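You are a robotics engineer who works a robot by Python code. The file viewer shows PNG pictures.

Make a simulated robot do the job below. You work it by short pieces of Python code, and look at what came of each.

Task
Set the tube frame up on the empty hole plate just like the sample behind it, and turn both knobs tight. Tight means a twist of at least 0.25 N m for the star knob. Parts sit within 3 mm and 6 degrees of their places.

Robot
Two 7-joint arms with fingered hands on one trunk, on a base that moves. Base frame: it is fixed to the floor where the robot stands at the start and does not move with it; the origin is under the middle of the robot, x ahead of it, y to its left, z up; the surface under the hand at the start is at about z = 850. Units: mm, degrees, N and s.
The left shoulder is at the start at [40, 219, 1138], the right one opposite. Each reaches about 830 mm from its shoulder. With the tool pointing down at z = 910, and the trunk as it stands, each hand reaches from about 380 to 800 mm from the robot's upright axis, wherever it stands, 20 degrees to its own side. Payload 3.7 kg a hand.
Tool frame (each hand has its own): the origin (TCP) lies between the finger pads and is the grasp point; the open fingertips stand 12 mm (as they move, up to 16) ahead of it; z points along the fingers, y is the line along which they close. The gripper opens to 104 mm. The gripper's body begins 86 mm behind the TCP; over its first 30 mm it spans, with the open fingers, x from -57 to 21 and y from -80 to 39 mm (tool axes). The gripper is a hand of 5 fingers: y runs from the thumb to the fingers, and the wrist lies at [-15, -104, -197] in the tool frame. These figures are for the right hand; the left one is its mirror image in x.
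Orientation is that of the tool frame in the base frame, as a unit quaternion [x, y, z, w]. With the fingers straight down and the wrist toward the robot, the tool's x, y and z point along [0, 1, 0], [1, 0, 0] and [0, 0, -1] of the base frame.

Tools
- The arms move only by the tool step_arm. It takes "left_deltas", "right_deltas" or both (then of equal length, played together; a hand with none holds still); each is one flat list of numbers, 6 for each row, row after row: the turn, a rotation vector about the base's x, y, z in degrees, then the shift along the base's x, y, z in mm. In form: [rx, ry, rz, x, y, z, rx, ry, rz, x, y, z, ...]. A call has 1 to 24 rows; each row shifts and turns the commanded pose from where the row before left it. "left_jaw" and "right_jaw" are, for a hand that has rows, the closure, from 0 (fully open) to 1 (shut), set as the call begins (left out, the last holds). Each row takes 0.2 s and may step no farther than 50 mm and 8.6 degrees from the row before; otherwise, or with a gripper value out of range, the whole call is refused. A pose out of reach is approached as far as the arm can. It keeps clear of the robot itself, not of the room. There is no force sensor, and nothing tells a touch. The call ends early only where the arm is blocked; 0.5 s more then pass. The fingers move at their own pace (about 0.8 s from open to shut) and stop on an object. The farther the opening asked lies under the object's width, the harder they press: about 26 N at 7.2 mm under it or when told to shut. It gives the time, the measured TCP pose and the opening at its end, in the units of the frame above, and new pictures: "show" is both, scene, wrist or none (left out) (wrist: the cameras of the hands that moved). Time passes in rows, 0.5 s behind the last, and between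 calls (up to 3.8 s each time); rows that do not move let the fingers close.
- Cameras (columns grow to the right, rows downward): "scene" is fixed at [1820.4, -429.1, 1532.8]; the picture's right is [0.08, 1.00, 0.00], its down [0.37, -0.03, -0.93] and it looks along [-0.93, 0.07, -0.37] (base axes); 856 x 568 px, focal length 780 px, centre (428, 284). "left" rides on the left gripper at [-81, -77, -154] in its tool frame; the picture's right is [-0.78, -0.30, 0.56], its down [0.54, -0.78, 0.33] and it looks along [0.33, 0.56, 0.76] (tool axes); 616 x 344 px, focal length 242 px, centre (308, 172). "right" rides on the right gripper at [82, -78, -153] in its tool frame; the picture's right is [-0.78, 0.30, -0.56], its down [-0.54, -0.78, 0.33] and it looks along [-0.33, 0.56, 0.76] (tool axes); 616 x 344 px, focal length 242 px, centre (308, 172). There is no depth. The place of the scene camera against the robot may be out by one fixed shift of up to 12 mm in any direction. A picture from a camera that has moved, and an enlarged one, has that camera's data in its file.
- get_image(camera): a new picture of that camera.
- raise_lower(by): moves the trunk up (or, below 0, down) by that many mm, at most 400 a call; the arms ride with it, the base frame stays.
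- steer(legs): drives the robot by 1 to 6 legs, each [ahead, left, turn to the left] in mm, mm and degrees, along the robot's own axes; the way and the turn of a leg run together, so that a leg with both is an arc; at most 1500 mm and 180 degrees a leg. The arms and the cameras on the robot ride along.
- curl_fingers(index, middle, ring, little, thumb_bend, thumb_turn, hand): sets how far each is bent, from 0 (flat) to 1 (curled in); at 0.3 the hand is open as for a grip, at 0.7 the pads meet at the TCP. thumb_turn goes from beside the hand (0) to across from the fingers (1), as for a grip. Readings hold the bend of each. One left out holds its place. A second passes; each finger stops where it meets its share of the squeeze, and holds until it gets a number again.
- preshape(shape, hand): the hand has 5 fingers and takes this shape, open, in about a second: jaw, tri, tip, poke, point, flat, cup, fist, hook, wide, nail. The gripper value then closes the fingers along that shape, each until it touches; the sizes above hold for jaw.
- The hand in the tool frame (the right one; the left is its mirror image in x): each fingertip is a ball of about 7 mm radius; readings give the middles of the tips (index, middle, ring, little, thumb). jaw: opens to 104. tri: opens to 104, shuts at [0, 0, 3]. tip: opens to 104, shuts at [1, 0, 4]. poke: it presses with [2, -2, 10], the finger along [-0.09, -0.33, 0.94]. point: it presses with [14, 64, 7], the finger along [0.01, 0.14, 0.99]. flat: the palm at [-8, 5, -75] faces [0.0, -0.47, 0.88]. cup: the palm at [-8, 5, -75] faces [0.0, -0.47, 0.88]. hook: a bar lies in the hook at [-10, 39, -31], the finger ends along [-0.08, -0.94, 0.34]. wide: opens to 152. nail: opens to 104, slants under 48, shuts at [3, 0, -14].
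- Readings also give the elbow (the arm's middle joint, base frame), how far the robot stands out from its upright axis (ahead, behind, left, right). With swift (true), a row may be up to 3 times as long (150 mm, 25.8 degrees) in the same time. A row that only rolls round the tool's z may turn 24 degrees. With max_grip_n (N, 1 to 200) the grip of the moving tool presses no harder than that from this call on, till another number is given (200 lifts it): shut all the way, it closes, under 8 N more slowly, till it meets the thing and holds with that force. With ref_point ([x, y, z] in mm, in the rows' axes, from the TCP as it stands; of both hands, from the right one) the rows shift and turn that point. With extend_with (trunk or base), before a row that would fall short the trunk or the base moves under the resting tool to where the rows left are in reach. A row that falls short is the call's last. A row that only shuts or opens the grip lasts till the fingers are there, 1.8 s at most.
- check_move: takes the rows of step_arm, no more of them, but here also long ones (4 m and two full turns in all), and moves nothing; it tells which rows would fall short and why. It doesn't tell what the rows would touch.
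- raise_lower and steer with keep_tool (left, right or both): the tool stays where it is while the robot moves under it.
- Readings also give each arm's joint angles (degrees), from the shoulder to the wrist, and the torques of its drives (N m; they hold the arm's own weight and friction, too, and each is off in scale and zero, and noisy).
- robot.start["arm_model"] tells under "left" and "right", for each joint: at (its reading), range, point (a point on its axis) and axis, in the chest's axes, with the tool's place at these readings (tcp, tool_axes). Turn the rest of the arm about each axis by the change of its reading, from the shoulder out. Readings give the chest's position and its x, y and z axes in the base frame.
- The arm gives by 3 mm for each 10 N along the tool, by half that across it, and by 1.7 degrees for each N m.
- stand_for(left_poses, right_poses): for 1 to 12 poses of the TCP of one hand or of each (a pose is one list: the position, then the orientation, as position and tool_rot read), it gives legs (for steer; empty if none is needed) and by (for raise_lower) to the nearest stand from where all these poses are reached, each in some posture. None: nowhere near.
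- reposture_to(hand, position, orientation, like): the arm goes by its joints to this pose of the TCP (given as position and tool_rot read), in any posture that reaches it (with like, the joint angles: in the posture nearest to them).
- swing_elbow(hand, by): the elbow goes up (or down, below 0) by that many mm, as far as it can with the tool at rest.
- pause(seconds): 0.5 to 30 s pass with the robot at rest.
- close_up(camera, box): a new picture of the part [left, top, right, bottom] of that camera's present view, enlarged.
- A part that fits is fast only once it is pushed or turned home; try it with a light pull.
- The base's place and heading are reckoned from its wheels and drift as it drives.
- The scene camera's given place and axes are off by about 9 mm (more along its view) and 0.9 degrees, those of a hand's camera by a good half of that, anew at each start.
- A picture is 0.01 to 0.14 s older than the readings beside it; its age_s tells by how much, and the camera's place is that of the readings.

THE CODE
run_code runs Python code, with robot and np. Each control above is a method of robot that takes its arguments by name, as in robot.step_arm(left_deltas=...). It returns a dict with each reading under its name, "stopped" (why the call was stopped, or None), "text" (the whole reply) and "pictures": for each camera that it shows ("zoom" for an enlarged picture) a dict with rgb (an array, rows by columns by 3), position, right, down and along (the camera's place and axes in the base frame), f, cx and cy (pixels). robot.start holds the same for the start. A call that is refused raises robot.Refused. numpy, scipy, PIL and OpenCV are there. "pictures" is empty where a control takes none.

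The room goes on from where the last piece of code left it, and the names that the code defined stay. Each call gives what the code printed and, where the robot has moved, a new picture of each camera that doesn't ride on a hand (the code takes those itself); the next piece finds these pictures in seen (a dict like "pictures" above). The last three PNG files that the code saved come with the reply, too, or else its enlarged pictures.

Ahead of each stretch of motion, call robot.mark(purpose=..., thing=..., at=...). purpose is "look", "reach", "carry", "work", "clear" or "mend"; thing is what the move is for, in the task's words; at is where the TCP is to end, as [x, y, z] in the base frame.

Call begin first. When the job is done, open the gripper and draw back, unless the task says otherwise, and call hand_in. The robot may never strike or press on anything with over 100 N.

Request:
begin()

```text
The code runs in /workdir/runs/start0.
time_s: 0.0
left_position: [425.8, -41.6, 1160.2]
left_tool_rot: [0.706, 0.708, -0.001, 0.0]
left_finger_gap: 103.4
left_shape: jaw
left_bend: [0.3, 0.3, 0.3, 0.3, 0.3, 0.97]
left_fingertips: [[-6.4, 58.0, 3.8], [11.1, 58.6, 3.7], [27.9, 59.6, -0.1], [43.3, 56.9, -19.8], [0.4, -58.3, 1.6]]
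left_joint angles: [113.0, 9.9, -72.4, 98.0, 77.9, -106.5, 84.3]
left_joint torques: [12.56, 2.08, 6.38, -3.36, -0.55, -0.22, -0.01]
left_elbow: [331.1, 254.8, 1266.9]
right_position: [390.7, -419.6, 1125.9]
right_tool_rot: [0.707, 0.707, 0.0, 0.0]
right_finger_gap: 103.5
right_shape: jaw
right_bend: [0.3, 0.3, 0.3, 0.3, 0.3, 0.97]
right_fingertips: [[6.1, 58.0, 3.5], [-11.4, 58.3, 4.1], [-28.1, 58.6, -0.3], [-43.1, 57.4, -19.3], [-0.1, -59.2, 1.8]]
right_joint angles: [52.7, 77.1, -6.1, 112.2, 81.9, -103.7, 23.6]
right_joint torques: [10.59, 7.28, 3.42, -0.78, -0.21, 0.71, -0.04]
right_elbow: [111.2, -528.0, 1111.6]
trunk travel left (down, up): [-375.0, 96.0]
robot x, y, heading: [3.6, 0.9, -0.2]
stands out: [501.0, 360.0, 312.0, 600.0]
chest position: [1.0, -2.1, 1137.2]
chest axes: [[1.0, 0.0, -0.0014], [0.0, 1.0, 0.0021], [0.0014, -0.0021, 1.0]]
at 0 s; pictures: scene
```

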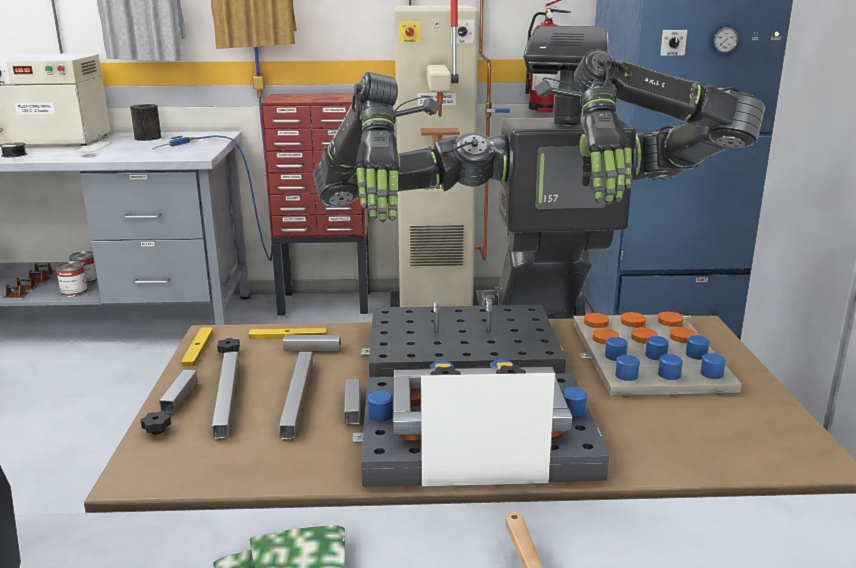

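```python
from PIL import Image
print(robot.start.keys())
print(robot.start['arm_model'])
def save(p,name,scale=1):
    im=Image.fromarray(p['rgb'].astype(np.uint8))
    if scale!=1: im=im.resize((int(im.width*scale),int(im.height*scale)),Image.LANCZOS)
    im.save(name)
def desc(p):
    return {k:(v if k!='rgb' else v.shape) for k,v in p.items()}
L0=robot.get_image(camera='left'); R0=robot.get_image(camera='right')
print(L0['text']); 
print(desc(L0['pictures']['left']), desc(R0['pictures']['right']))
save(L0['pictures']['left'],'l0.png',2); save(R0['pictures']['right'],'r0.png',2)
z=robot.close_up(camera='scene',box=[340,280,640,500]); save(z['pictures']['zoom'],'z.png'); print(desc(z['pictures']['zoom']))
```

```text
dict_keys(['stopped', 'text', 'time_s', 'left_position', 'left_tool_rot', 'left_finger_gap', 'left_shape', 'left_bend', 'left_fingertips', 'left_joint angles', 'left_joint torques', 'left_elbow', 'right_position', 'right_tool_rot', 'right_finger_gap', 'right_shape', 'right_bend', 'right_fingertips', 'right_joint angles', 'right_joint torques', 'right_elbow', 'trunk travel left (down, up)', 'robot x, y, heading', 'stands out', 'chest position', 'chest axes', 'pictures', 'arm_model'])
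{'left': {'at': [113.0, 9.87, -72.37, 97.99, 77.94, -106.53, 84.32], 'range': [[-66.0, 170.0], [-23.0, 147.0], [-147.0, 147.0], [2.0, 144.0], [-164.0, 164.0], [-115.0, 115.0], [-172.0, 172.0]], 'point': [[38.4, 153.0, 0.3], [38.4, 221.5, 0.2], [124.7, 237.9, 36.9], [326.5, 257.4, 129.5], [335.7, 168.9, 165.0], [316.8, -20.9, 222.3], [350.0, -21.0, 178.4]], 'axis': [[0.0, -1.0, 0.0021], [-0.392, 0.0019, 0.9199], [-0.9063, -0.1722, -0.3859], [0.4214, -0.3002, -0.8558], [0.0948, 0.953, -0.2876], [-0.794, -0.1019, -0.5994], [-0.6027, 0.0023, 0.798]], 'slides': [False, False, False, False, False, False, False], 'tcp': [421.5, -36.5, 25.2], 'tool_axes': [[-0.001, 1.0, -0.0036], [1.0, 0.001, 0.0011], [0.0011, -0.0036, -1.0]]}, 'right': {'at': [52.68, 77.09, -6.09, 112.16, 81.93, -103.75, 23.59], 'range': [[-66.0, 170.0], [-23.0, 147.0], [-147.0, 147.0], [2.0, 144.0], [-164.0, 164.0], [-115.0, 115.0], [-172.0, 172.0]], 'point': [[38.4, -148.2, 1.0], [38.4, -216.7, 1.1], [55.3, -309.5, -11.6], [108.5, -525.5, -26.6], [170.0, -506.7, 44.4], [282.8, -428.9, 188.8], [316.0, -429.0, 145.0]], 'axis': [[0.0, -1.0, 0.0021], [-0.6052, -0.0017, -0.7961], [0.1778, -0.975, -0.1331], [-0.7074, -0.2207, 0.6715], [0.5665, 0.3911, 0.7253], [0.3192, -0.9156, 0.2443], [0.6033, -0.0025, -0.7975]], 'slides': [False, False, False, False, False, False, False], 'tcp': [387.6, -414.5, -8.2], 'tool_axes': [[-0.0002, 1.0, -0.0032], [1.0, 0.0002, 0.0019], [0.0019, -0.0032, -1.0]]}}
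taken
{'position': array([ 348.2, -122. , 1315. ]), 'right': array([-0.2967, -0.7766, -0.5557]), 'down': array([-0.7775,  0.5343, -0.3316]), 'along': array([ 0.5544,  0.3337, -0.7624]), 'f': 241.7, 'cx': 308.0, 'cy': 172.0, 'age_s': 0.043, 'rgb': (344, 616, 3)} {'position': array([ 313.1, -338.2, 1278.8]), 'right': array([ 0.2966, -0.7765,  0.5559]), 'down': array([-0.7772, -0.5345, -0.3321]), 'along': array([ 0.555 , -0.3336, -0.762 ]), 'f': 241.7, 'cx': 308.0, 'cy': 172.0, 'age_s': 0.023, 'rgb': (344, 616, 3)}
{'position': array([1820.4, -429.1, 1532.8]), 'right': array([0.0774, 0.997 , 0.    ]), 'down': array([ 0.367 , -0.0285, -0.9298]), 'along': array([-0.927 ,  0.072 , -0.3681]), 'f': 2014.6, 'cx': 267.9, 'cy': 10.3, 'age_s': 0.081, 'rgb': (568, 856, 3)}
at 0 s; pictures: l0.png, r0.png, z.png
```

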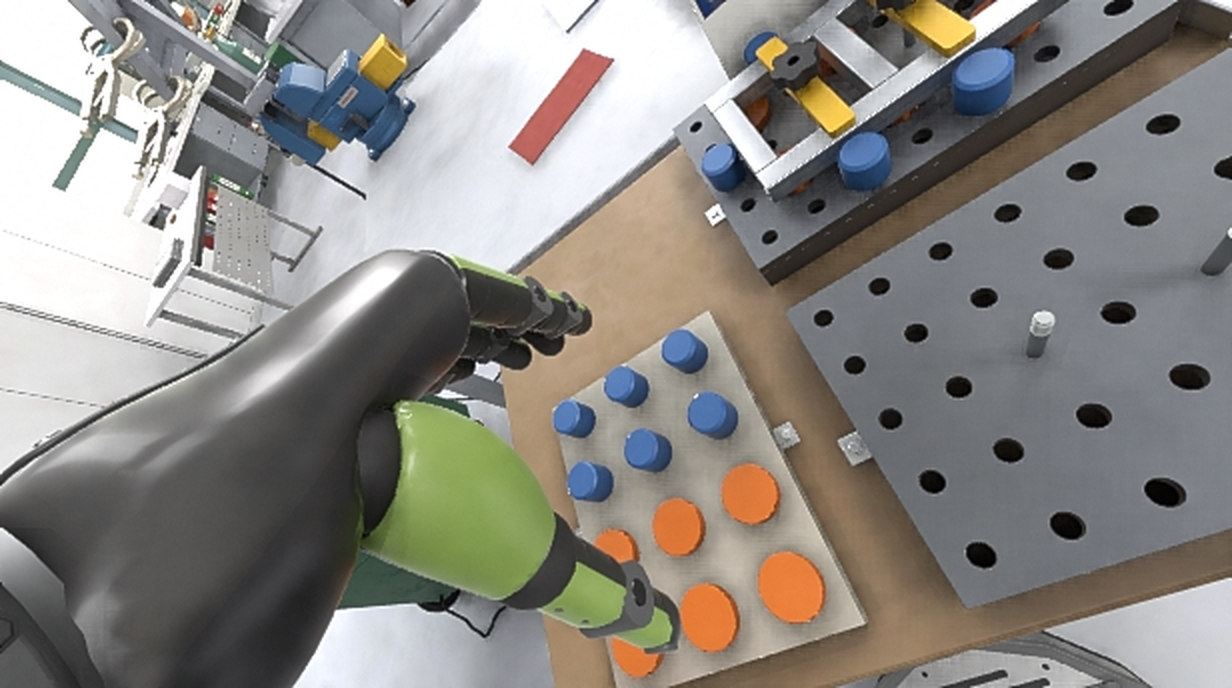

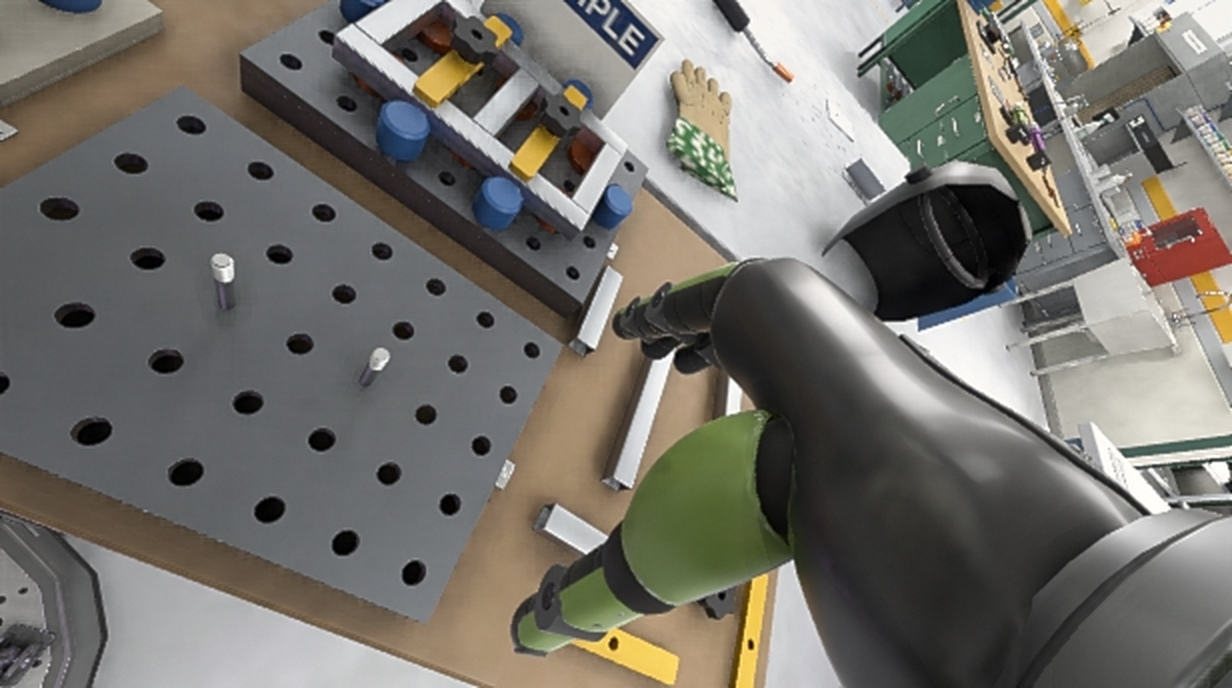

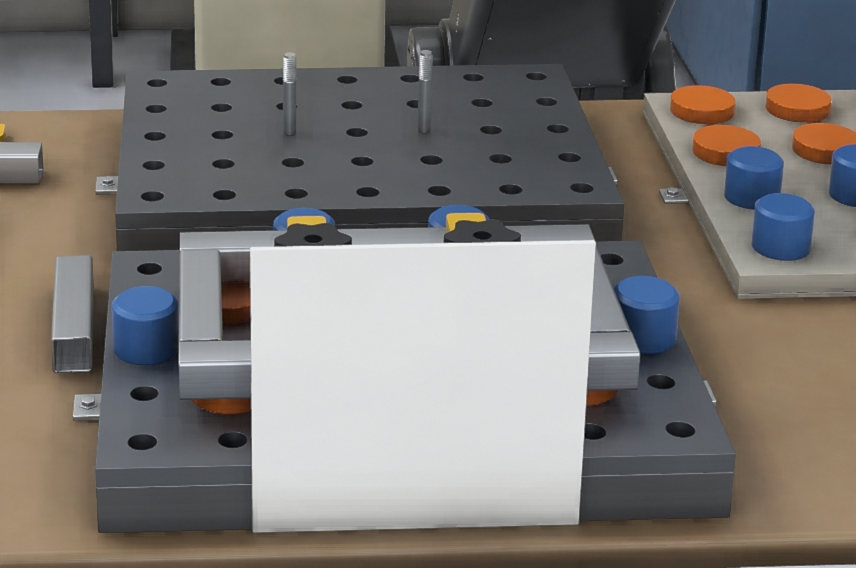

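```python
zl=robot.close_up(camera='left',box=[320,0,616,165]); save(zl['pictures']['zoom'],'a.png',2)
zr=robot.close_up(camera='right',box=[100,0,380,170]); save(zr['pictures']['zoom'],'b.png',2)
zs=robot.close_up(camera='scene',box=[120,300,390,460]); save(zs['pictures']['zoom'],'c.png',1.5)
for q in (zl,zr,zs): print(desc(q['pictures']['zoom']))
```

```text
{'position': array([ 348.2, -122. , 1315. ]), 'right': array([-0.2967, -0.7766, -0.5557]), 'down': array([-0.7775,  0.5343, -0.3316]), 'along': array([ 0.5544,  0.3337, -0.7624]), 'f': 503.1, 'cx': -25.0, 'cy': 357.9, 'age_s': 0.043, 'rgb': (344, 616, 3)}
{'position': array([ 313.1, -338.2, 1278.8]), 'right': array([ 0.2966, -0.7765,  0.5559]), 'down': array([-0.7772, -0.5345, -0.3321]), 'along': array([ 0.555 , -0.3336, -0.762 ]), 'f': 489.1, 'cx': 445.6, 'cy': 348.0, 'age_s': 0.023, 'rgb': (344, 616, 3)}
{'position': array([1820.4, -429.1, 1532.8]), 'right': array([0.0774, 0.997 , 0.    ]), 'down': array([ 0.367 , -0.0285, -0.9298]), 'along': array([-0.927 ,  0.072 , -0.3681]), 'f': 2473.8, 'cx': 976.5, 'cy': -20.4, 'age_s': 0.081, 'rgb': (568, 856, 3)}
at 0 s; pictures: a.png, b.png, c.png
```

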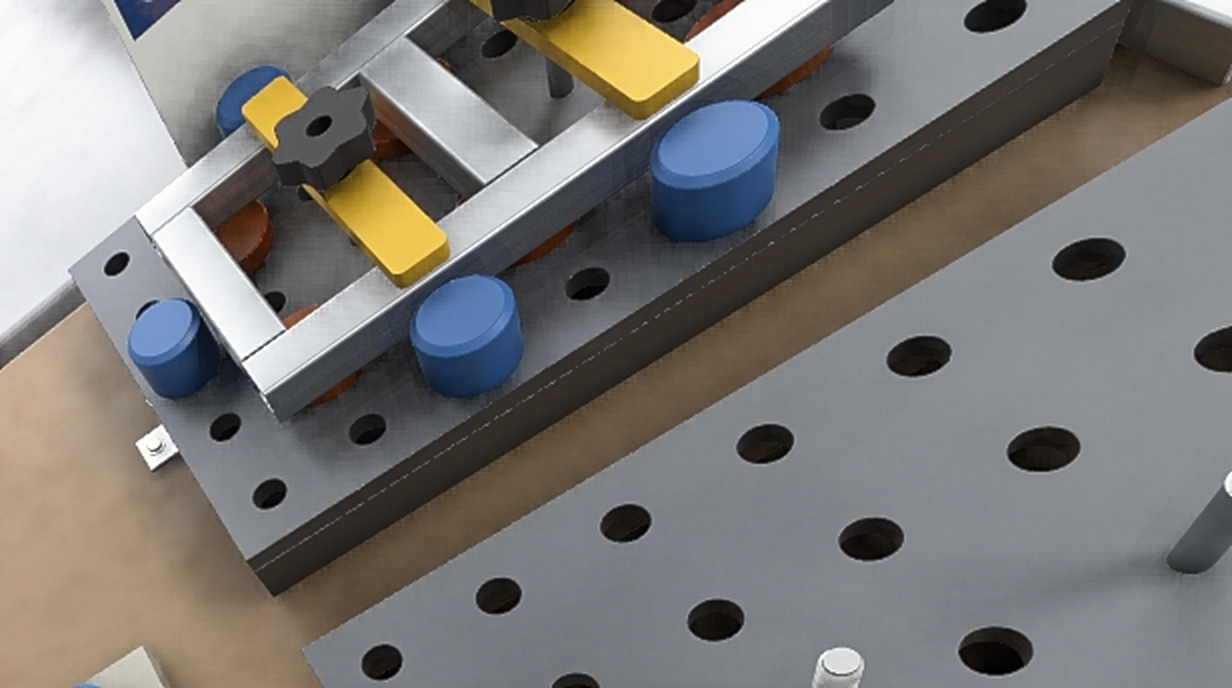

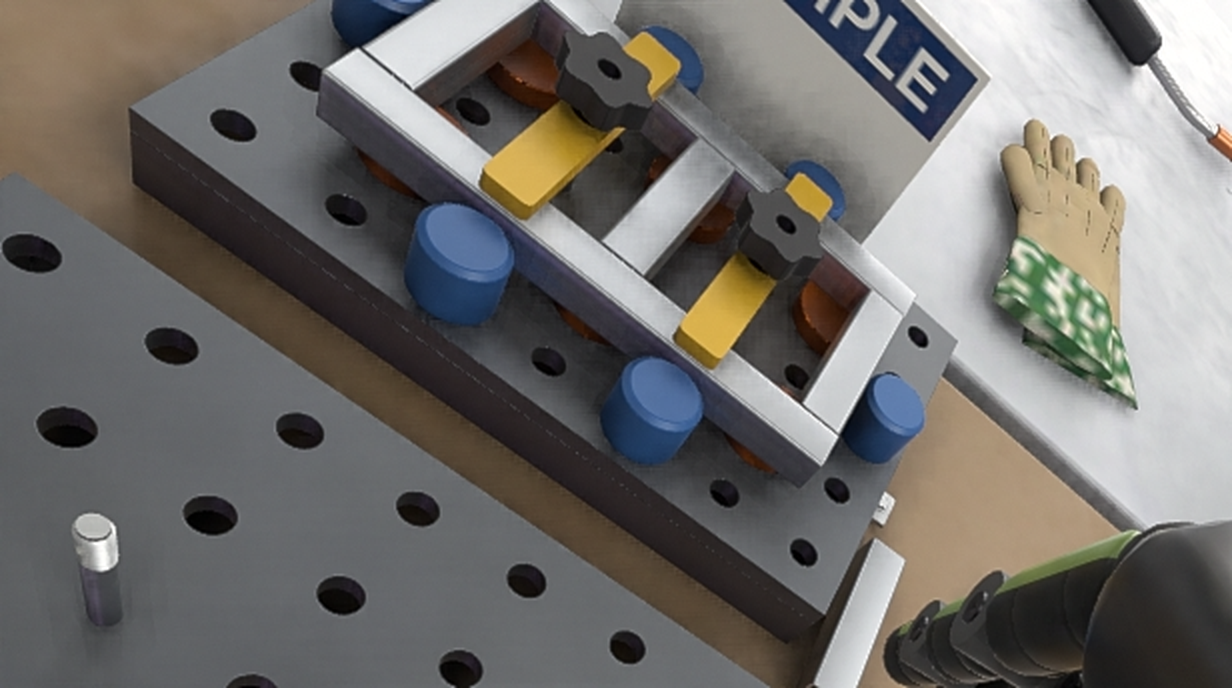

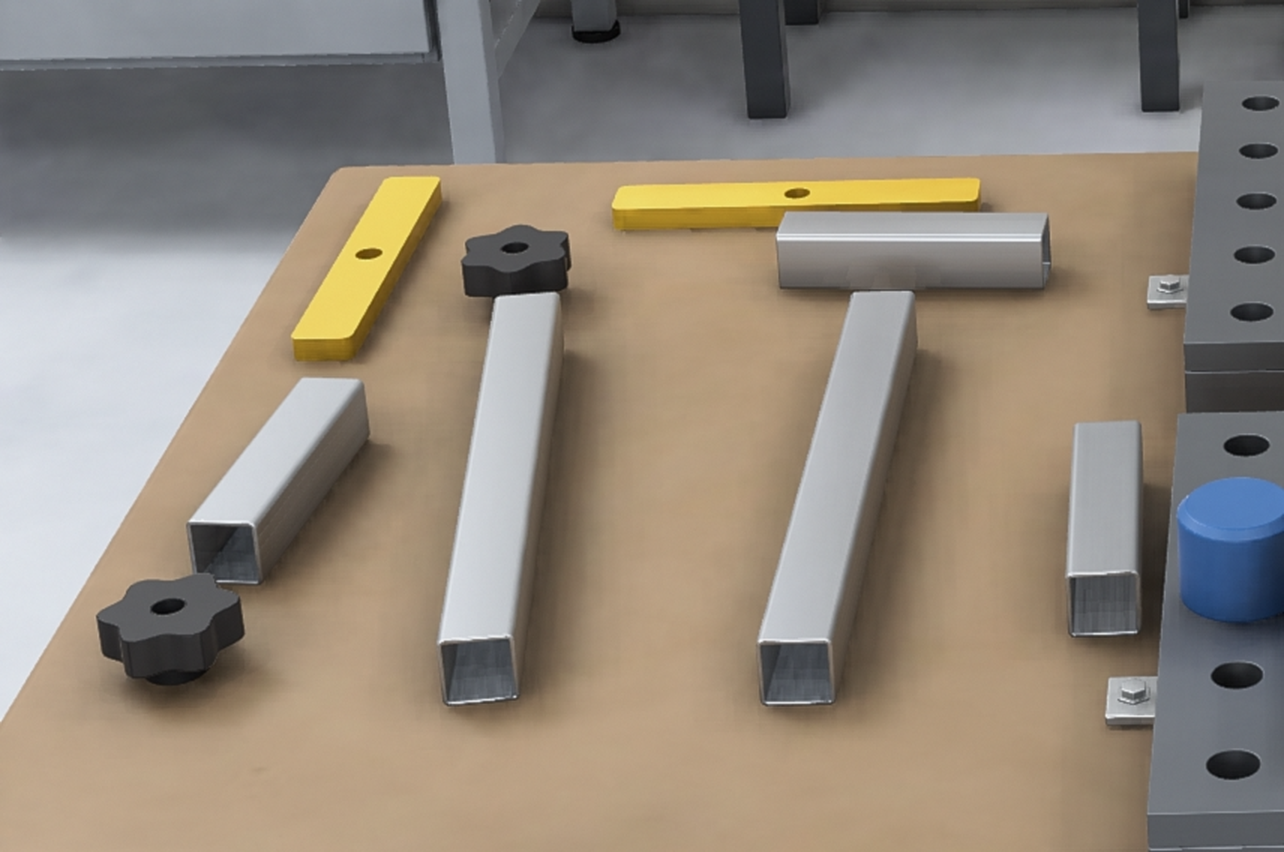

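```python
z1=robot.close_up(camera='scene',box=[560,295,760,415]); save(z1['pictures']['zoom'],'a.png',1.5)
z2=robot.close_up(camera='left',box=[260,145,460,344]); save(z2['pictures']['zoom'],'b.png',2)
z3=robot.close_up(camera='right',box=[200,0,340,100]); save(z3['pictures']['zoom'],'c.png',2)
for q in (z1,z2,z3): print(desc(q['pictures']['zoom']))
```

```text
{'position': array([1820.4, -429.1, 1532.8]), 'right': array([0.0774, 0.997 , 0.    ]), 'down': array([ 0.367 , -0.0285, -0.9298]), 'along': array([-0.927 ,  0.072 , -0.3681]), 'f': 3339.6, 'cx': -565.0, 'cy': -19.9, 'age_s': 0.081, 'rgb': (568, 856, 3)}
{'position': array([ 348.2, -122. , 1315. ]), 'right': array([-0.2967, -0.7766, -0.5557]), 'down': array([-0.7775,  0.5343, -0.3316]), 'along': array([ 0.5544,  0.3337, -0.7624]), 'f': 417.9, 'cx': 218.1, 'cy': 46.7, 'age_s': 0.043, 'rgb': (344, 616, 3)}
{'position': array([ 313.1, -338.2, 1278.8]), 'right': array([ 0.2966, -0.7765,  0.5559]), 'down': array([-0.7772, -0.5345, -0.3321]), 'along': array([ 0.555 , -0.3336, -0.762 ]), 'f': 831.5, 'cx': 438.7, 'cy': 591.7, 'age_s': 0.023, 'rgb': (344, 616, 3)}
at 0 s; pictures: a.png, b.png, c.png
```

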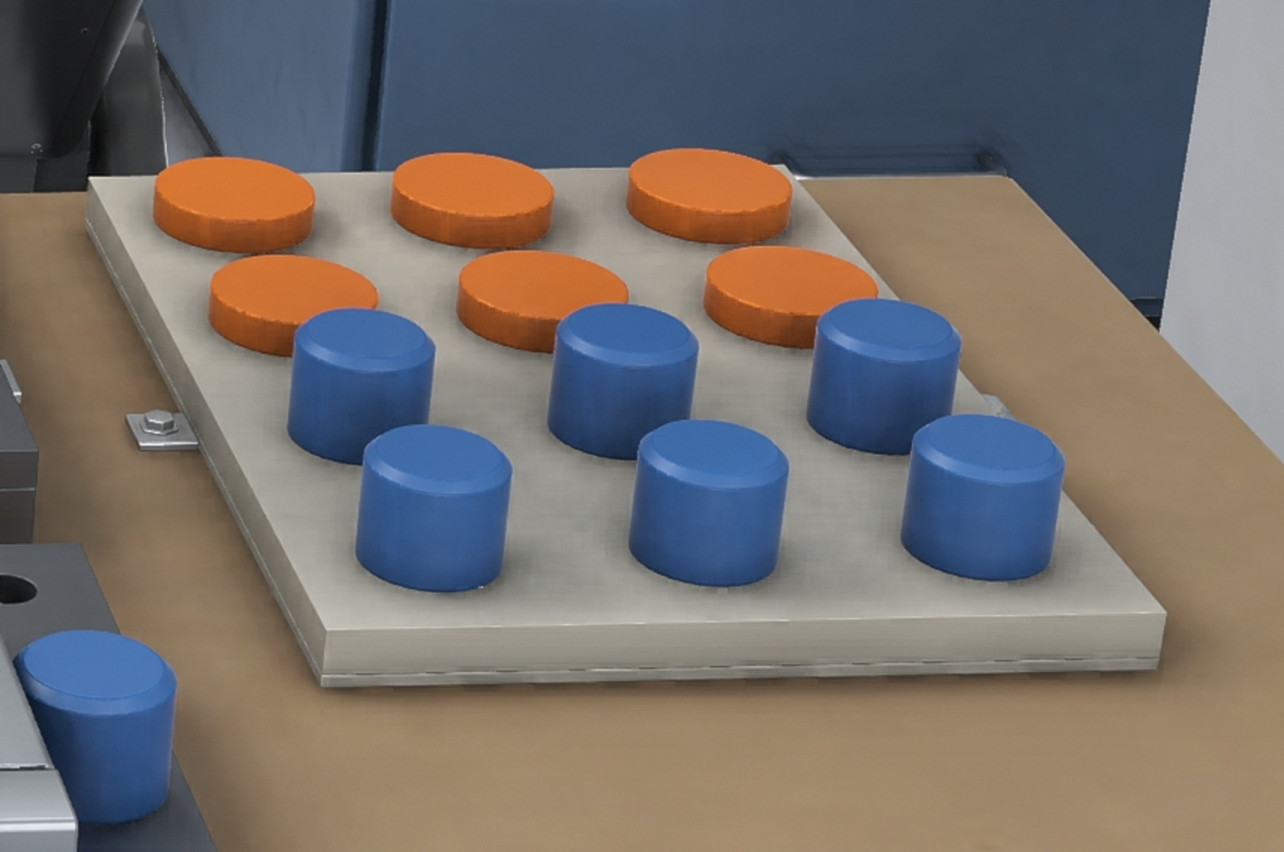

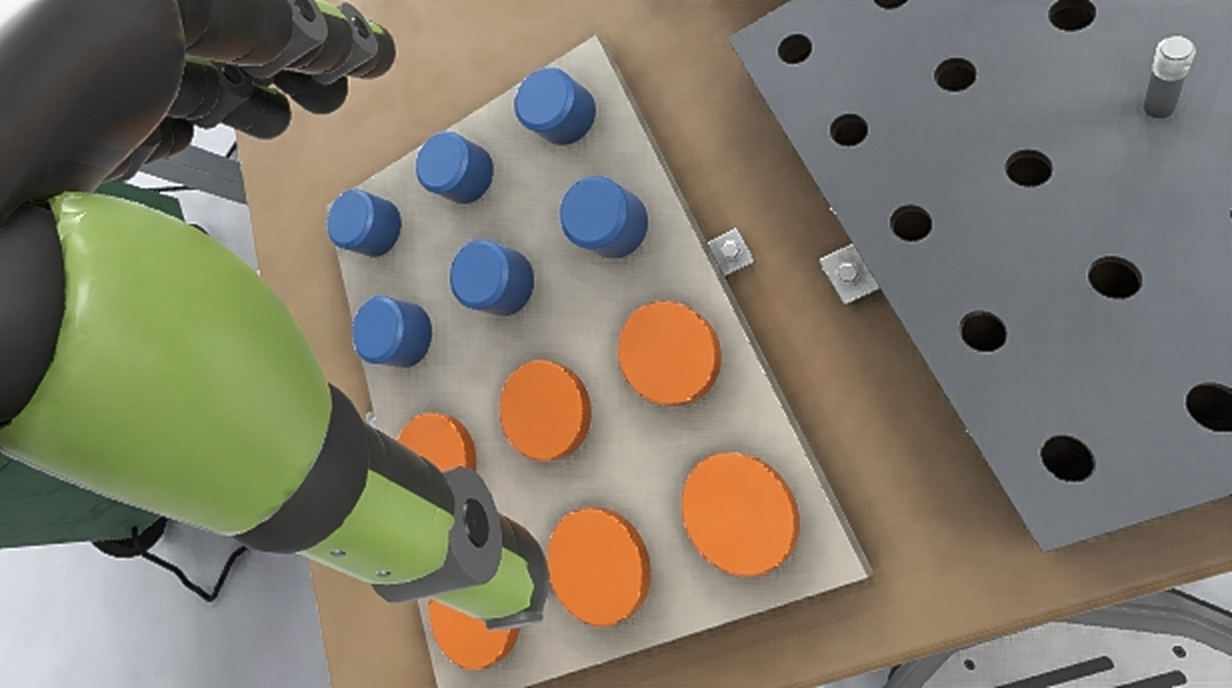

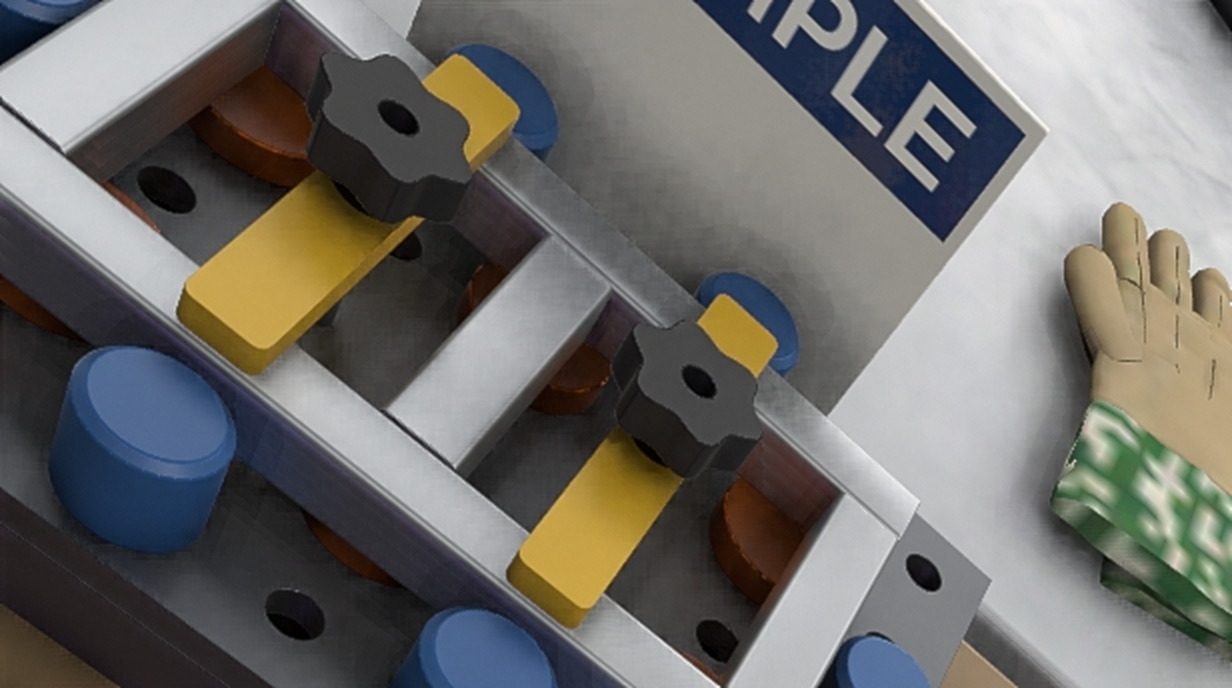

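```python
import cv2, time
from scipy.spatial.transform import Rotation as Rot
from scipy.optimize import least_squares
np.set_printoptions(precision=2,suppress=True,linewidth=160)
SIZE={'scene':(856,568),'left':(616,344),'right':(616,344)}
def mosaic(cam,k,box=None):
    """stitched picture at scale k of the camera's view. returns pic dict"""
    W,H=SIZE[cam]
    base=robot.get_image(camera=cam); p0=base['pictures'][cam]
    if box is None: box=[0,0,W,H]
    x0,y0,x1,y1=box
    out=np.zeros((int((y1-y0)*k),int((x1-x0)*k),3),np.uint8)
    F=p0['f']*k; CX=(p0['cx']-x0)*k; CY=(p0['cy']-y0)*k
    tw,th=W/k,H/k
    nx=int(np.ceil((x1-x0)/(tw*0.97))); ny=int(np.ceil((y1-y0)/(th*0.97)))
    xs=np.linspace(x0,max(x0,x1-tw),nx); ys=np.linspace(y0,max(y0,y1-th),ny)
    for yy in ys:
        for xx in xs:
            xx=min(xx,W-tw); yy=min(yy,H-th)
            z=robot.close_up(camera=cam,box=[float(xx),float(yy),float(xx+tw),float(yy+th)])['pictures']['zoom']
            s=F/z['f']
            # pixel centres at +0.5
            M=np.array([[s,0,CX-s*z['cx']+0.5*s-0.5],[0,s,CY-s*z['cy']+0.5*s-0.5]])
            w=cv2.warpAffine(z['rgb'].astype(np.uint8),M,(out.shape[1],out.shape[0]),flags=cv2.INTER_LINEAR,borderMode=cv2.BORDER_REPLICATE)
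            m=cv2.warpAffine(np.ones(z['rgb'].shape[:2],np.uint8),M,(out.shape[1],out.shape[0]),flags=cv2.INTER_NEAREST)
            out[m>0]=w[m>0]
    p=dict(p0); p.update(rgb=out,f=F,cx=CX,cy=CY,cam=cam)
    if cam!='scene':
        p['tcp']=np.array(base.get(cam+'_position',[np.nan]*3)); p['q']=np.array(base.get(cam+'_tool_rot',[np.nan]*4))
    return p
print(L0.keys())
t=time.time()
ML0=mosaic('left',3); MR0=mosaic('right',3); MS0=mosaic('scene',4,[100,280,780,500])
print(time.time()-t)
save(ML0,'a.png'); save(MR0,'b.png'); save(MS0,'c.png',0.7)
print(desc(MS0))
```

```text
dict_keys(['stopped', 'text', 'taken', 'pictures'])
49.235780477523804
{'position': array([1820.4, -429.1, 1532.8]), 'right': array([0.08, 1.  , 0.  ]), 'down': array([ 0.37, -0.03, -0.93]), 'along': array([-0.93,  0.07, -0.37]), 'f': 3121.2, 'cx': 1312.0, 'cy': 16.0, 'age_s': 0.081, 'rgb': (880, 2720, 3), 'cam': 'scene'}
at 0 s; pictures: a.png, b.png, c.png
```

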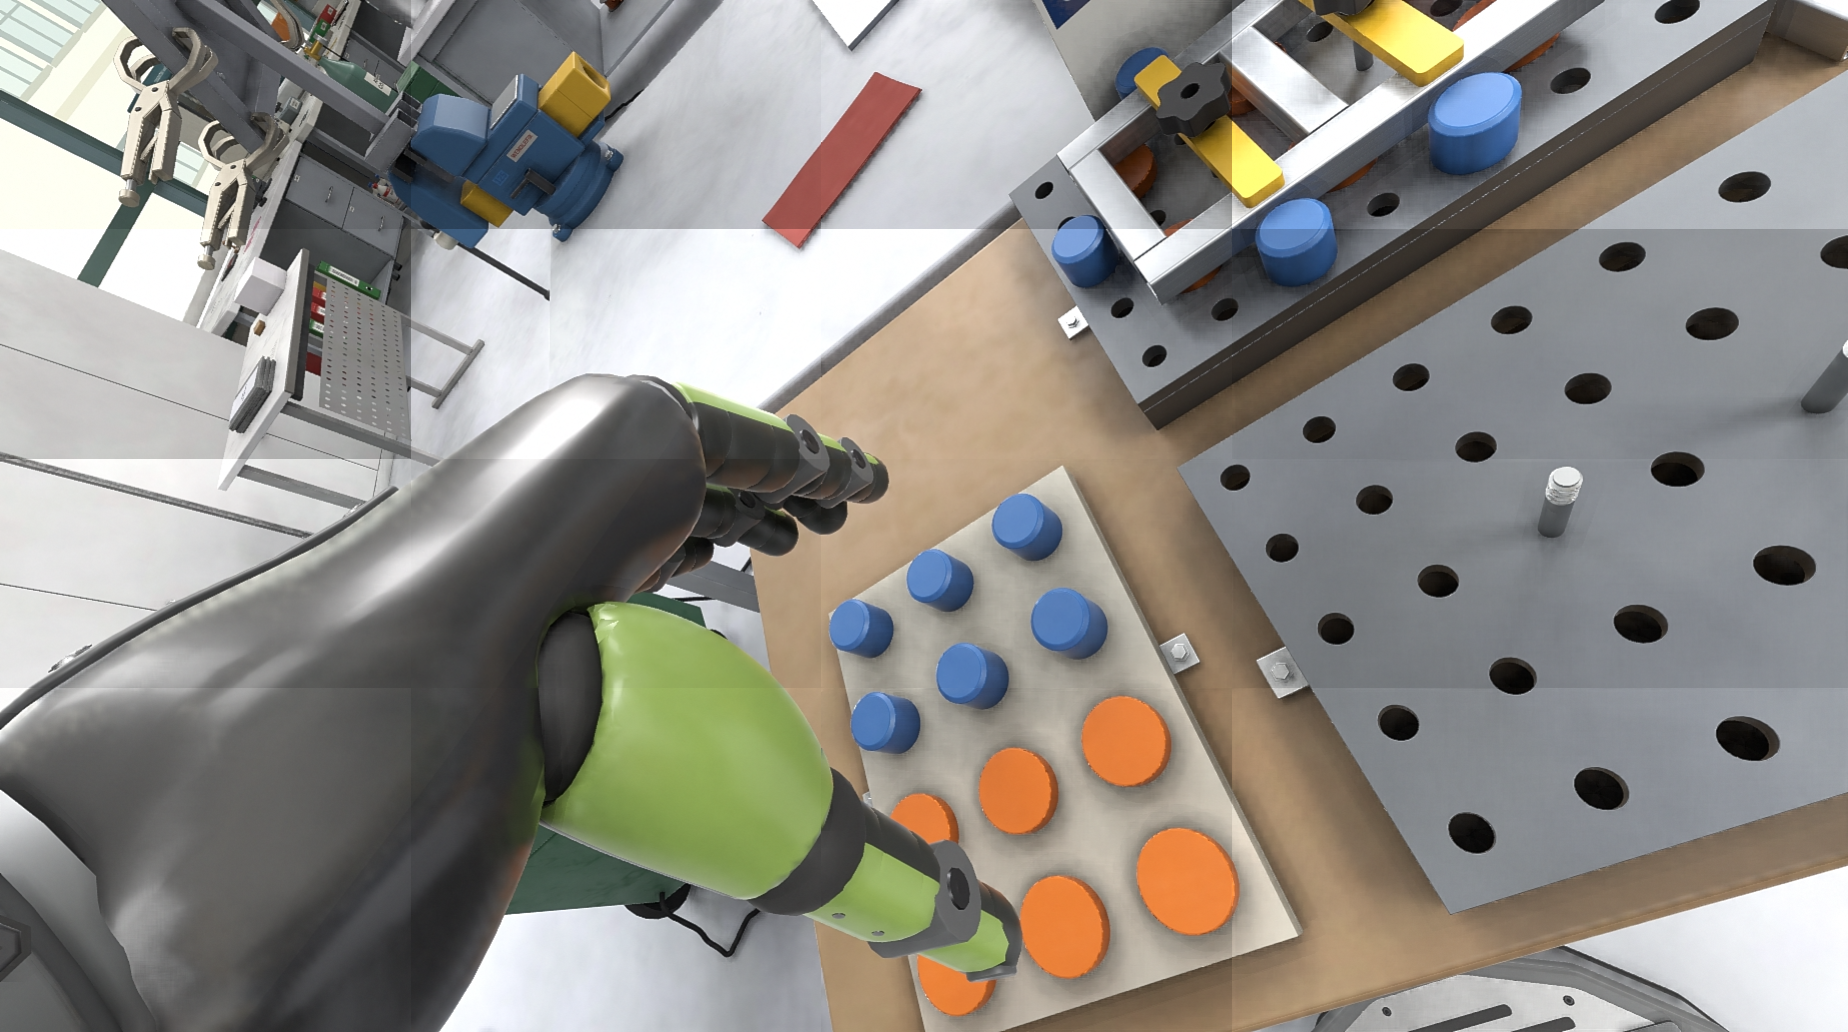

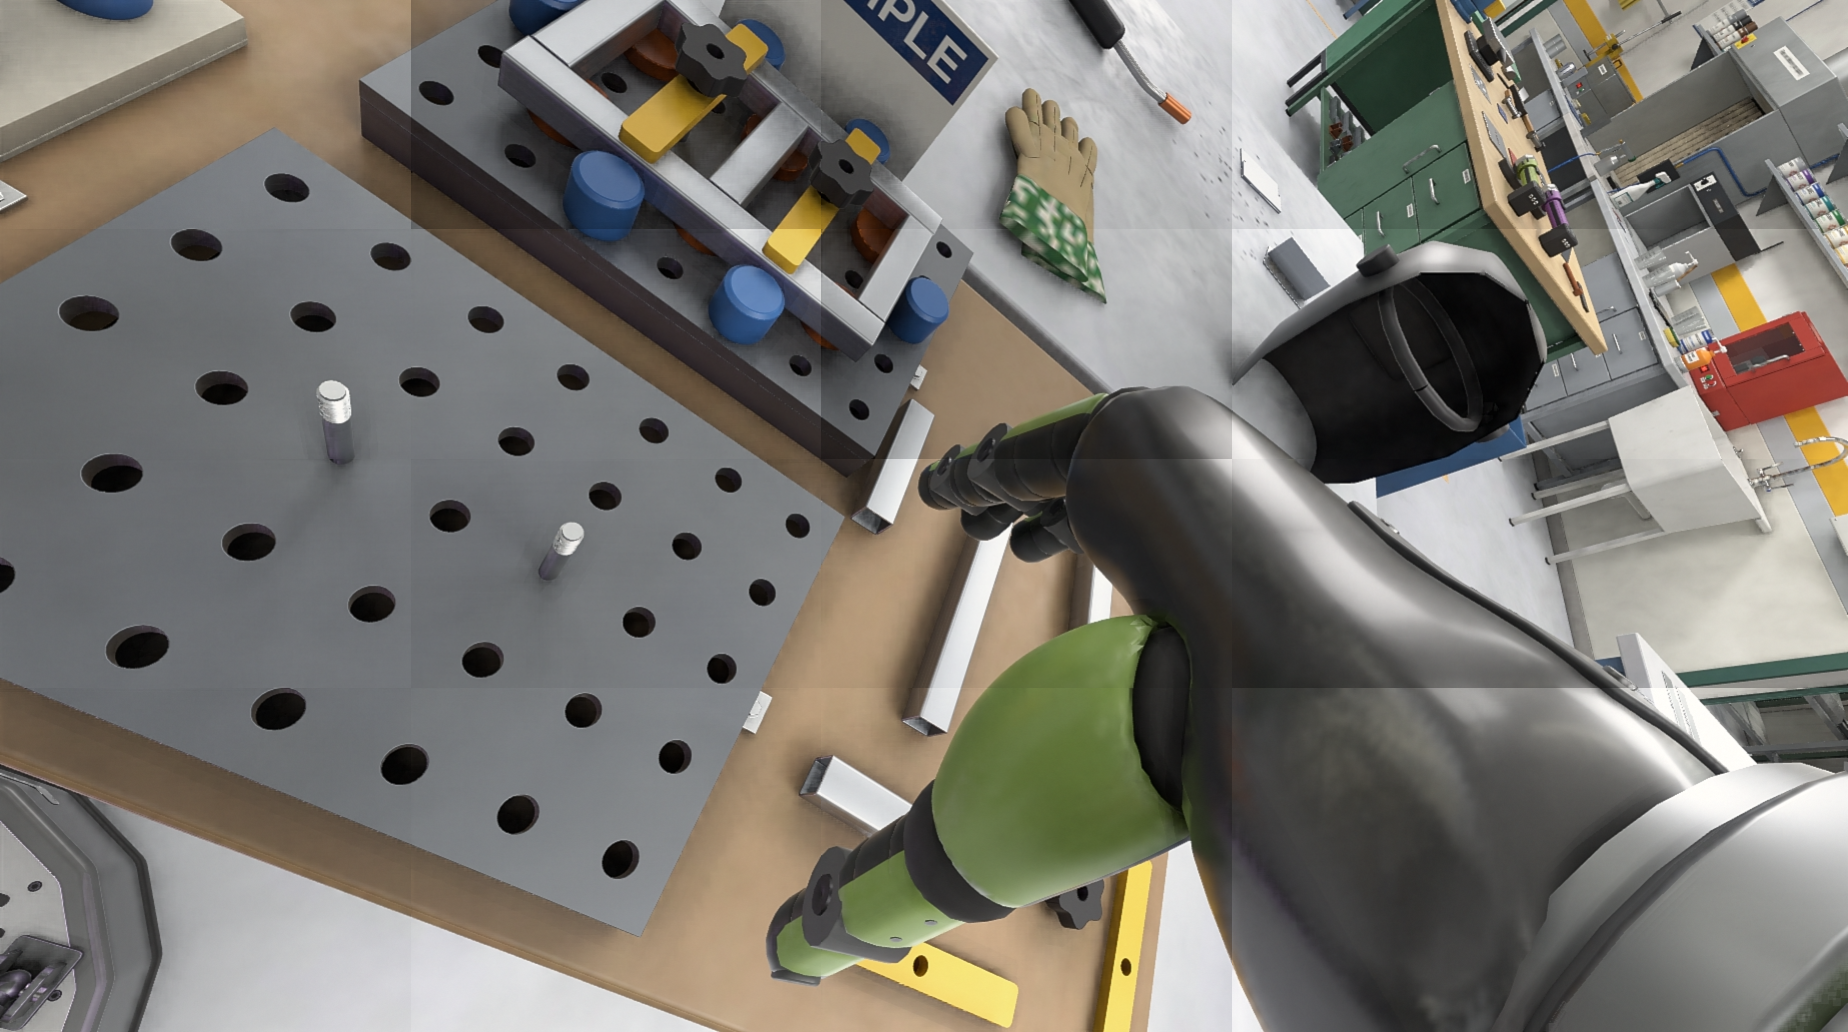

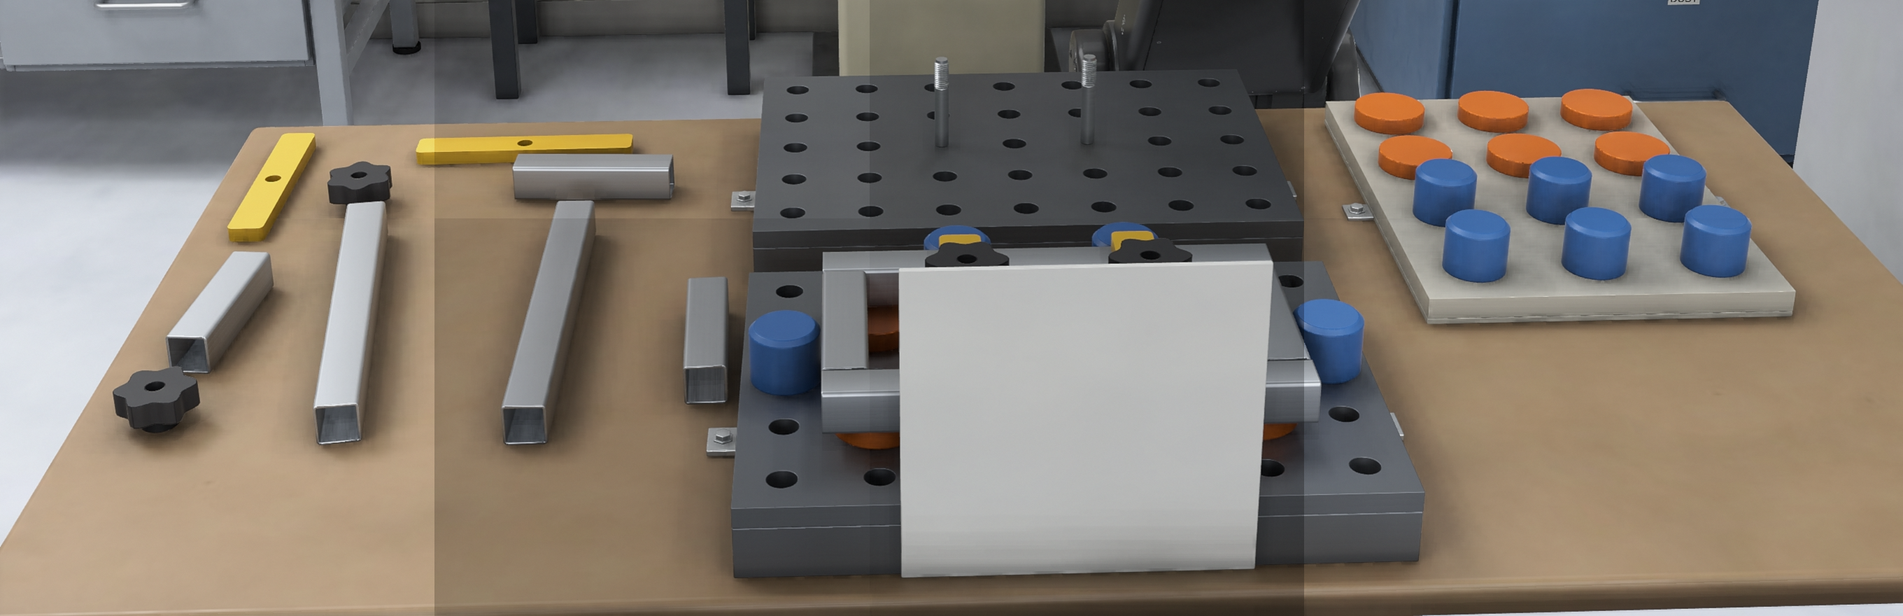

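```python
def ray(p,u,v):
    d=p['along']+p['right']*(u-p['cx'])/p['f']+p['down']*(v-p['cy'])/p['f']
    return d/np.linalg.norm(d)
def hit(p,u,v,z):
    d=ray(p,u,v); return p['position']+d*(z-p['position'][2])/d[2]
def proj(p,X):
    X=np.asarray(X,float); D=X-p['position']
    zz=D@p['along']
    return np.stack([p['cx']+p['f']*(D@p['right'])/zz, p['cy']+p['f']*(D@p['down'])/zz],-1)
def tri(obs):
    A=np.zeros((3,3)); b=np.zeros(3)
    for p,u,v in obs:
        d=ray(p,u,v); M=np.eye(3)-np.outer(d,d); A+=M; b+=M@p['position']
    X=np.linalg.solve(A,b)
    return X,[round(float(np.linalg.norm(np.cross(X-p['position'],ray(p,u,v)))),2) for p,u,v in obs]
# continuous pixel coords: pixel i covers [i,i+1]
print('stud L',tri([(ML0,1566,478),(MR0,333,391),(MS0,1088/0.7,57/0.7)]))
print('studbase L',tri([(ML0,1551,527),(MR0,341,455),(MS0,1088/0.7,142/0.7)]))
print('hole',tri([(ML0,1235,477),(MR0,287,187),(MS0,1258/0.7,204/0.7)]))
print('hole',tri([(ML0,1677,469),(MR0,450,516),(MS0,1014/0.7,143/0.7)]))
print('sample hole',tri([(ML0,1154,355),(MR0,436,93),(MS0,1291/0.7,281/0.7)]))
print('sample hole c4',tri([(ML0,1383,204),(MR0,669,268)]))
print('c7r5',tri([(MR0,797,525),(MS0,792/0.7,213/0.7)]))
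print('c7r1',tri([(MR0,620,859),(MS0,797/0.7,90/0.7)]))
print('c1r1',tri([(ML0,1471,833),(MS0,1208/0.7,83/0.7)]))
```

```text
stud L (array([ 444.46, -221.67,  950.91]), [12.18, 6.58, 16.54])
studbase L (array([ 444.77, -221.29,  886.86]), [13.39, 6.79, 17.96])
hole (array([ 551.5 , -121.84,  884.33]), [12.61, 6.0, 15.23])
hole (array([ 442.7 , -272.45,  888.76]), [12.75, 6.7, 17.53])
sample hole (array([ 658.99, -124.99,  885.55]), [12.77, 6.64, 14.66])
sample hole c4 (array([ 639.12, -284.21,  902.94]), [5.34, 5.34])
c7r5 (array([ 537.53, -421.56,  886.05]), [9.34, 9.34])
c7r1 (array([ 335.71, -415.22,  886.32]), [11.63, 11.63])
c1r1 (array([ 348.51, -113.61,  885.89]), [14.77, 14.77])
at 0 s; pictures: none, as the robot has not moved
```

```python
from scipy.ndimage import map_coordinates, gaussian_filter
def gray(p):
    if 'g' not in p: p['g']=gaussian_filter(p['rgb'].astype(float).mean(2),0.8)
    return p['g']
def samp(img,uv): 
    uv=np.asarray(uv); return map_coordinates(img,[uv[...,1]-0.5,uv[...,0]-0.5],order=1,mode='nearest')
def circ_fit(P):
    A=np.c_[2*P,np.ones(len(P))]; b=(P**2).sum(1)
    s=np.linalg.lstsq(A,b,rcond=None)[0]
    return s[:2],np.sqrt(s[2]+s[0]**2+s[1]**2)
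def fit_circle_map(img,fwd,c0,r0,rng=3.0,sign=1,n=48,it=3,angs=None,fixr=False):
    """fwd: plane pts (N,2)->pixels. edge = max of sign*d/dr"""
    c=np.array(c0,float); r=r0
    a=np.linspace(0,2*np.pi,n,endpoint=False) if angs is None else np.radians(angs)
    D=np.c_[np.cos(a),np.sin(a)]
    H,W=img.shape
    for k in range(it):
        rr=np.linspace(r-rng,r+rng,61)
        P=c+D[:,None,:]*rr[None,:,None]
        uv=fwd(P.reshape(-1,2)).reshape(len(a),len(rr),2)
        ok=((uv[...,0]>2)&(uv[...,0]<W-2)&(uv[...,1]>2)&(uv[...,1]<H-2)).all(1)
        if ok.sum()<len(a)*0.7: return None
        g=np.gradient(gaussian_filter(samp(img,uv),[0,1.5]),axis=1)*sign
        idx=g.argmax(1); st=g.max(1)
        E=(c+D*rr[idx][:,None])[ok]
        if fixr:
            s=least_squares(lambda x:np.linalg.norm(E-x[:2],axis=1)-r0,c,loss='cauchy',f_scale=0.2); c=s.x
        else:
            s=least_squares(lambda x:np.linalg.norm(E-x[:2],axis=1)-x[2],[*c,r],loss='cauchy',f_scale=0.2); c=s.x[:2]; r=s.x[2]
        rng=max(rng*0.6,1.2)
    return c,r,float(np.median(np.abs(s.fun))),float(np.mean(np.abs(s.fun)<0.4)),float(np.median(st))
HOLES=[(i,j) for i in range(-2,3) for j in range(-3,4) if not (i==0 and abs(j)==1)]
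def holes_by_h(p,corr):
    src=np.array([[50*i,50*j] for (i,j),_ in corr],float); dst=np.array([uv for _,uv in corr],float)
    Hm=cv2.findHomography(src,dst)[0]
    fwd=lambda P: cv2.perspectiveTransform(np.asarray(P,float).reshape(-1,1,2),Hm).reshape(-1,2)
    out={}
    for ij in HOLES:
        r=fit_circle_map(gray(p),fwd,[50*ij[0],50*ij[1]],8.0,3.5)
        if r is None: continue
        if r[3]>0.6: out[ij]=(fwd(r[0])[0],r[1],r[2],r[3])
    return out
hL=holes_by_h(ML0,[((2,3),(1235,477)),((-2,3),(1471,833)),((0,0),(1677,469)),((2,-2),(1744,186)),((-2,1),(1747,738))])
hR=holes_by_h(MR0,[((2,3),(287,187)),((2,-3),(797,525)),((-2,-3),(620,859)),((0,0),(450,516)),((-2,1),(137,647))])
hS=holes_by_h(MS0,[((2,3),(1258/.7,204/.7)),((2,-3),(792/.7,213/.7)),((-2,-3),(797/.7,90/.7)),((-2,3),(1208/.7,83/.7)),((0,0),(1014/.7,143/.7))])
for h in (hL,hR,hS):
    print(len(h),np.median([v[1] for v in h.values()]),np.median([v[2] for v in h.values()]))
    src=np.array([[50*i,50*j] for (i,j) in h],float); dst=np.array([v[0] for v in h.values()])
    Hm=cv2.findHomography(src,dst)[0]
    print(np.linalg.norm(cv2.perspectiveTransform(src.reshape(-1,1,2),Hm).reshape(-1,2)-dst,axis=1))
```

```text
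21 8.084882870069535 0.06287628573982973
[0.07 0.17 0.28 0.1  0.08 0.14 0.03 0.01 0.04 0.04 0.07 0.07 0.04 0.06 0.07 0.02 0.09 0.06 0.03 0.03 0.06]
30 8.053790428490469 0.056211934397515595
[0.05 0.12 0.1  0.18 0.12 0.09 0.08 0.14 0.03 0.09 0.1  0.09 0.01 0.05 0.14 0.09 0.04 0.05 0.02 0.02 0.04 0.07 0.06 0.03 0.09 0.02 0.1  0.05 0.07 0.05]
30 7.902697800629042 0.12128695872103523
[0.14 0.06 0.07 0.3  0.1  0.05 0.06 0.04 0.1  0.05 0.11 0.05 0.04 0.09 0.06 0.05 0.04 0.02 0.11 0.06 0.02 0.08 0.05 0.1  0.04 0.08 0.03 0.02 0.01 0.07]
at 0 s; pictures: none, as the robot has not moved
```

```python
CAL={'left':np.zeros(6),'right':np.zeros(6),'scene':np.zeros(6)}
def camR(p): 
    R=np.c_[p['right'],p['down'],p['along']]
    U,_,Vt=np.linalg.svd(R); return U@Vt
def cor(p,cal=None,cam=None):
    cam=cam or p['cam']
    c=(cal or CAL)[cam]
    R=camR(p); q=dict(p)
    q['position']=p['position']+R@c[:3]
    R2=R@Rot.from_rotvec(np.radians(c[3:])).as_matrix()
    q['right'],q['down'],q['along']=R2.T
    return q
PL=np.array([443,-268,886,-1.8,50.0])
def Rz(d):
    return Rot.from_euler('z',d,degrees=True).as_matrix()
def p2w(P,pl=None):
    pl=PL if pl is None else pl
    return np.asarray(P,float)@Rz(pl[3]).T+pl[:3]
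def w2p(X,pl=None):
    pl=PL if pl is None else pl
    return (np.asarray(X,float)-pl[:3])@Rz(pl[3])
VIEWS=[(ML0,hL),(MR0,hR),(MS0,hS)]
def bundle(views,fixpitch=None,verbose=True,sp=0.3,sr=0.06):
    n=len(views)
    def unpack(x):
        return x[:5],{'left':x[5:11],'right':x[11:17],'scene':x[17:23]},x[23:].reshape(n,6)
    def res(x,split=False):
        pl,cal,dv=unpack(x); out=[]
        for k,(p,h) in enumerate(views):
            c=dict(cal); c[p['cam']]=cal[p['cam']]+dv[k]
            q=cor(p,c)
            P=np.array([[pl[4]*i,pl[4]*j,0] for (i,j) in h]); uv=np.array([v[0] for v in h.values()])
            out.append(((proj(q,p2w(P,pl))-uv)/0.3).ravel())
        if split: return out
        out+= [cal['left'][:3]/3,cal['left'][3:]/0.35,cal['right'][:3]/3,cal['right'][3:]/0.35,cal['scene'][:3]/9,cal['scene'][3:]/0.6]
        out.append((dv/np.array([sp]*3+[sr]*3)).ravel())
        out.append([(pl[4]-50)/(3 if fixpitch is None else 0.001)])
        return np.concatenate(out)
    x0=np.r_[PL,CAL['left'],CAL['right'],CAL['scene'],np.zeros(6*n)]
    s=least_squares(res,x0,loss='soft_l1',f_scale=2.0)
    pl,cal,dv=unpack(s.x)
    if verbose:
        C=np.linalg.inv(s.jac.T@s.jac); sd=np.sqrt(np.diag(C))
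        print('plate',pl,'sd',sd[:5]); 
        for k,c in enumerate(cal): print(c,cal[c],'sd',sd[5+6*k:11+6*k])
        print('rms px',[round(float(np.sqrt(np.mean(r**2))*0.3),2) for r in res(s.x,True)])
        print('dv',dv)
    return pl,cal,dv
pl,cal,dv=bundle(VIEWS)
pl,cal,dv=bundle(VIEWS,50)
```

```text
plate [ 442.06 -279.96  891.27   -1.55   50.78] sd [2.46 2.51 3.54 0.2  0.3 ]
left [ 2.08  3.55  2.61  0.01 -0.33  0.03] sd [2.38 2.77 2.46 0.14 0.12 0.17]
right [ 4.58 -2.61 -2.7  -0.17  0.19  0.26] sd [2.72 2.54 2.39 0.13 0.1  0.16]
scene [-1.6   7.14  1.96  0.48 -0.89 -0.1 ] sd [5.52 3.14 8.57 0.06 0.2  0.1 ]
rms px [0.07, 0.06, 0.06]
dv [[ 0.02  0.03  0.02  0.   -0.01  0.  ]
 [ 0.04 -0.02 -0.02 -0.    0.01  0.01]
 [-0.    0.01  0.    0.   -0.01 -0.  ]]
plate [ 441.41 -279.21  897.57   -1.56   50.  ] sd [2.57 2.53 2.45 0.2  0.  ]
left [ 3.2   2.07  2.65  0.02 -0.33  0.03] sd [2.63 2.49 2.46 0.14 0.12 0.17]
right [ 3.8  -4.58 -2.73 -0.17  0.19  0.27] sd [2.52 2.7  2.4  0.13 0.1  0.16]
scene [-0.41  2.26 23.7   0.48 -0.88 -0.1 ] sd [5.48 2.48 2.66 0.06 0.2  0.1 ]
rms px [0.07, 0.06, 0.06]
dv [[ 0.03  0.02  0.02  0.   -0.01  0.  ]
 [ 0.03 -0.04 -0.02 -0.    0.01  0.01]
 [-0.    0.    0.02  0.   -0.01 -0.  ]]
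at 0 s; pictures: none, as the robot has not moved
```

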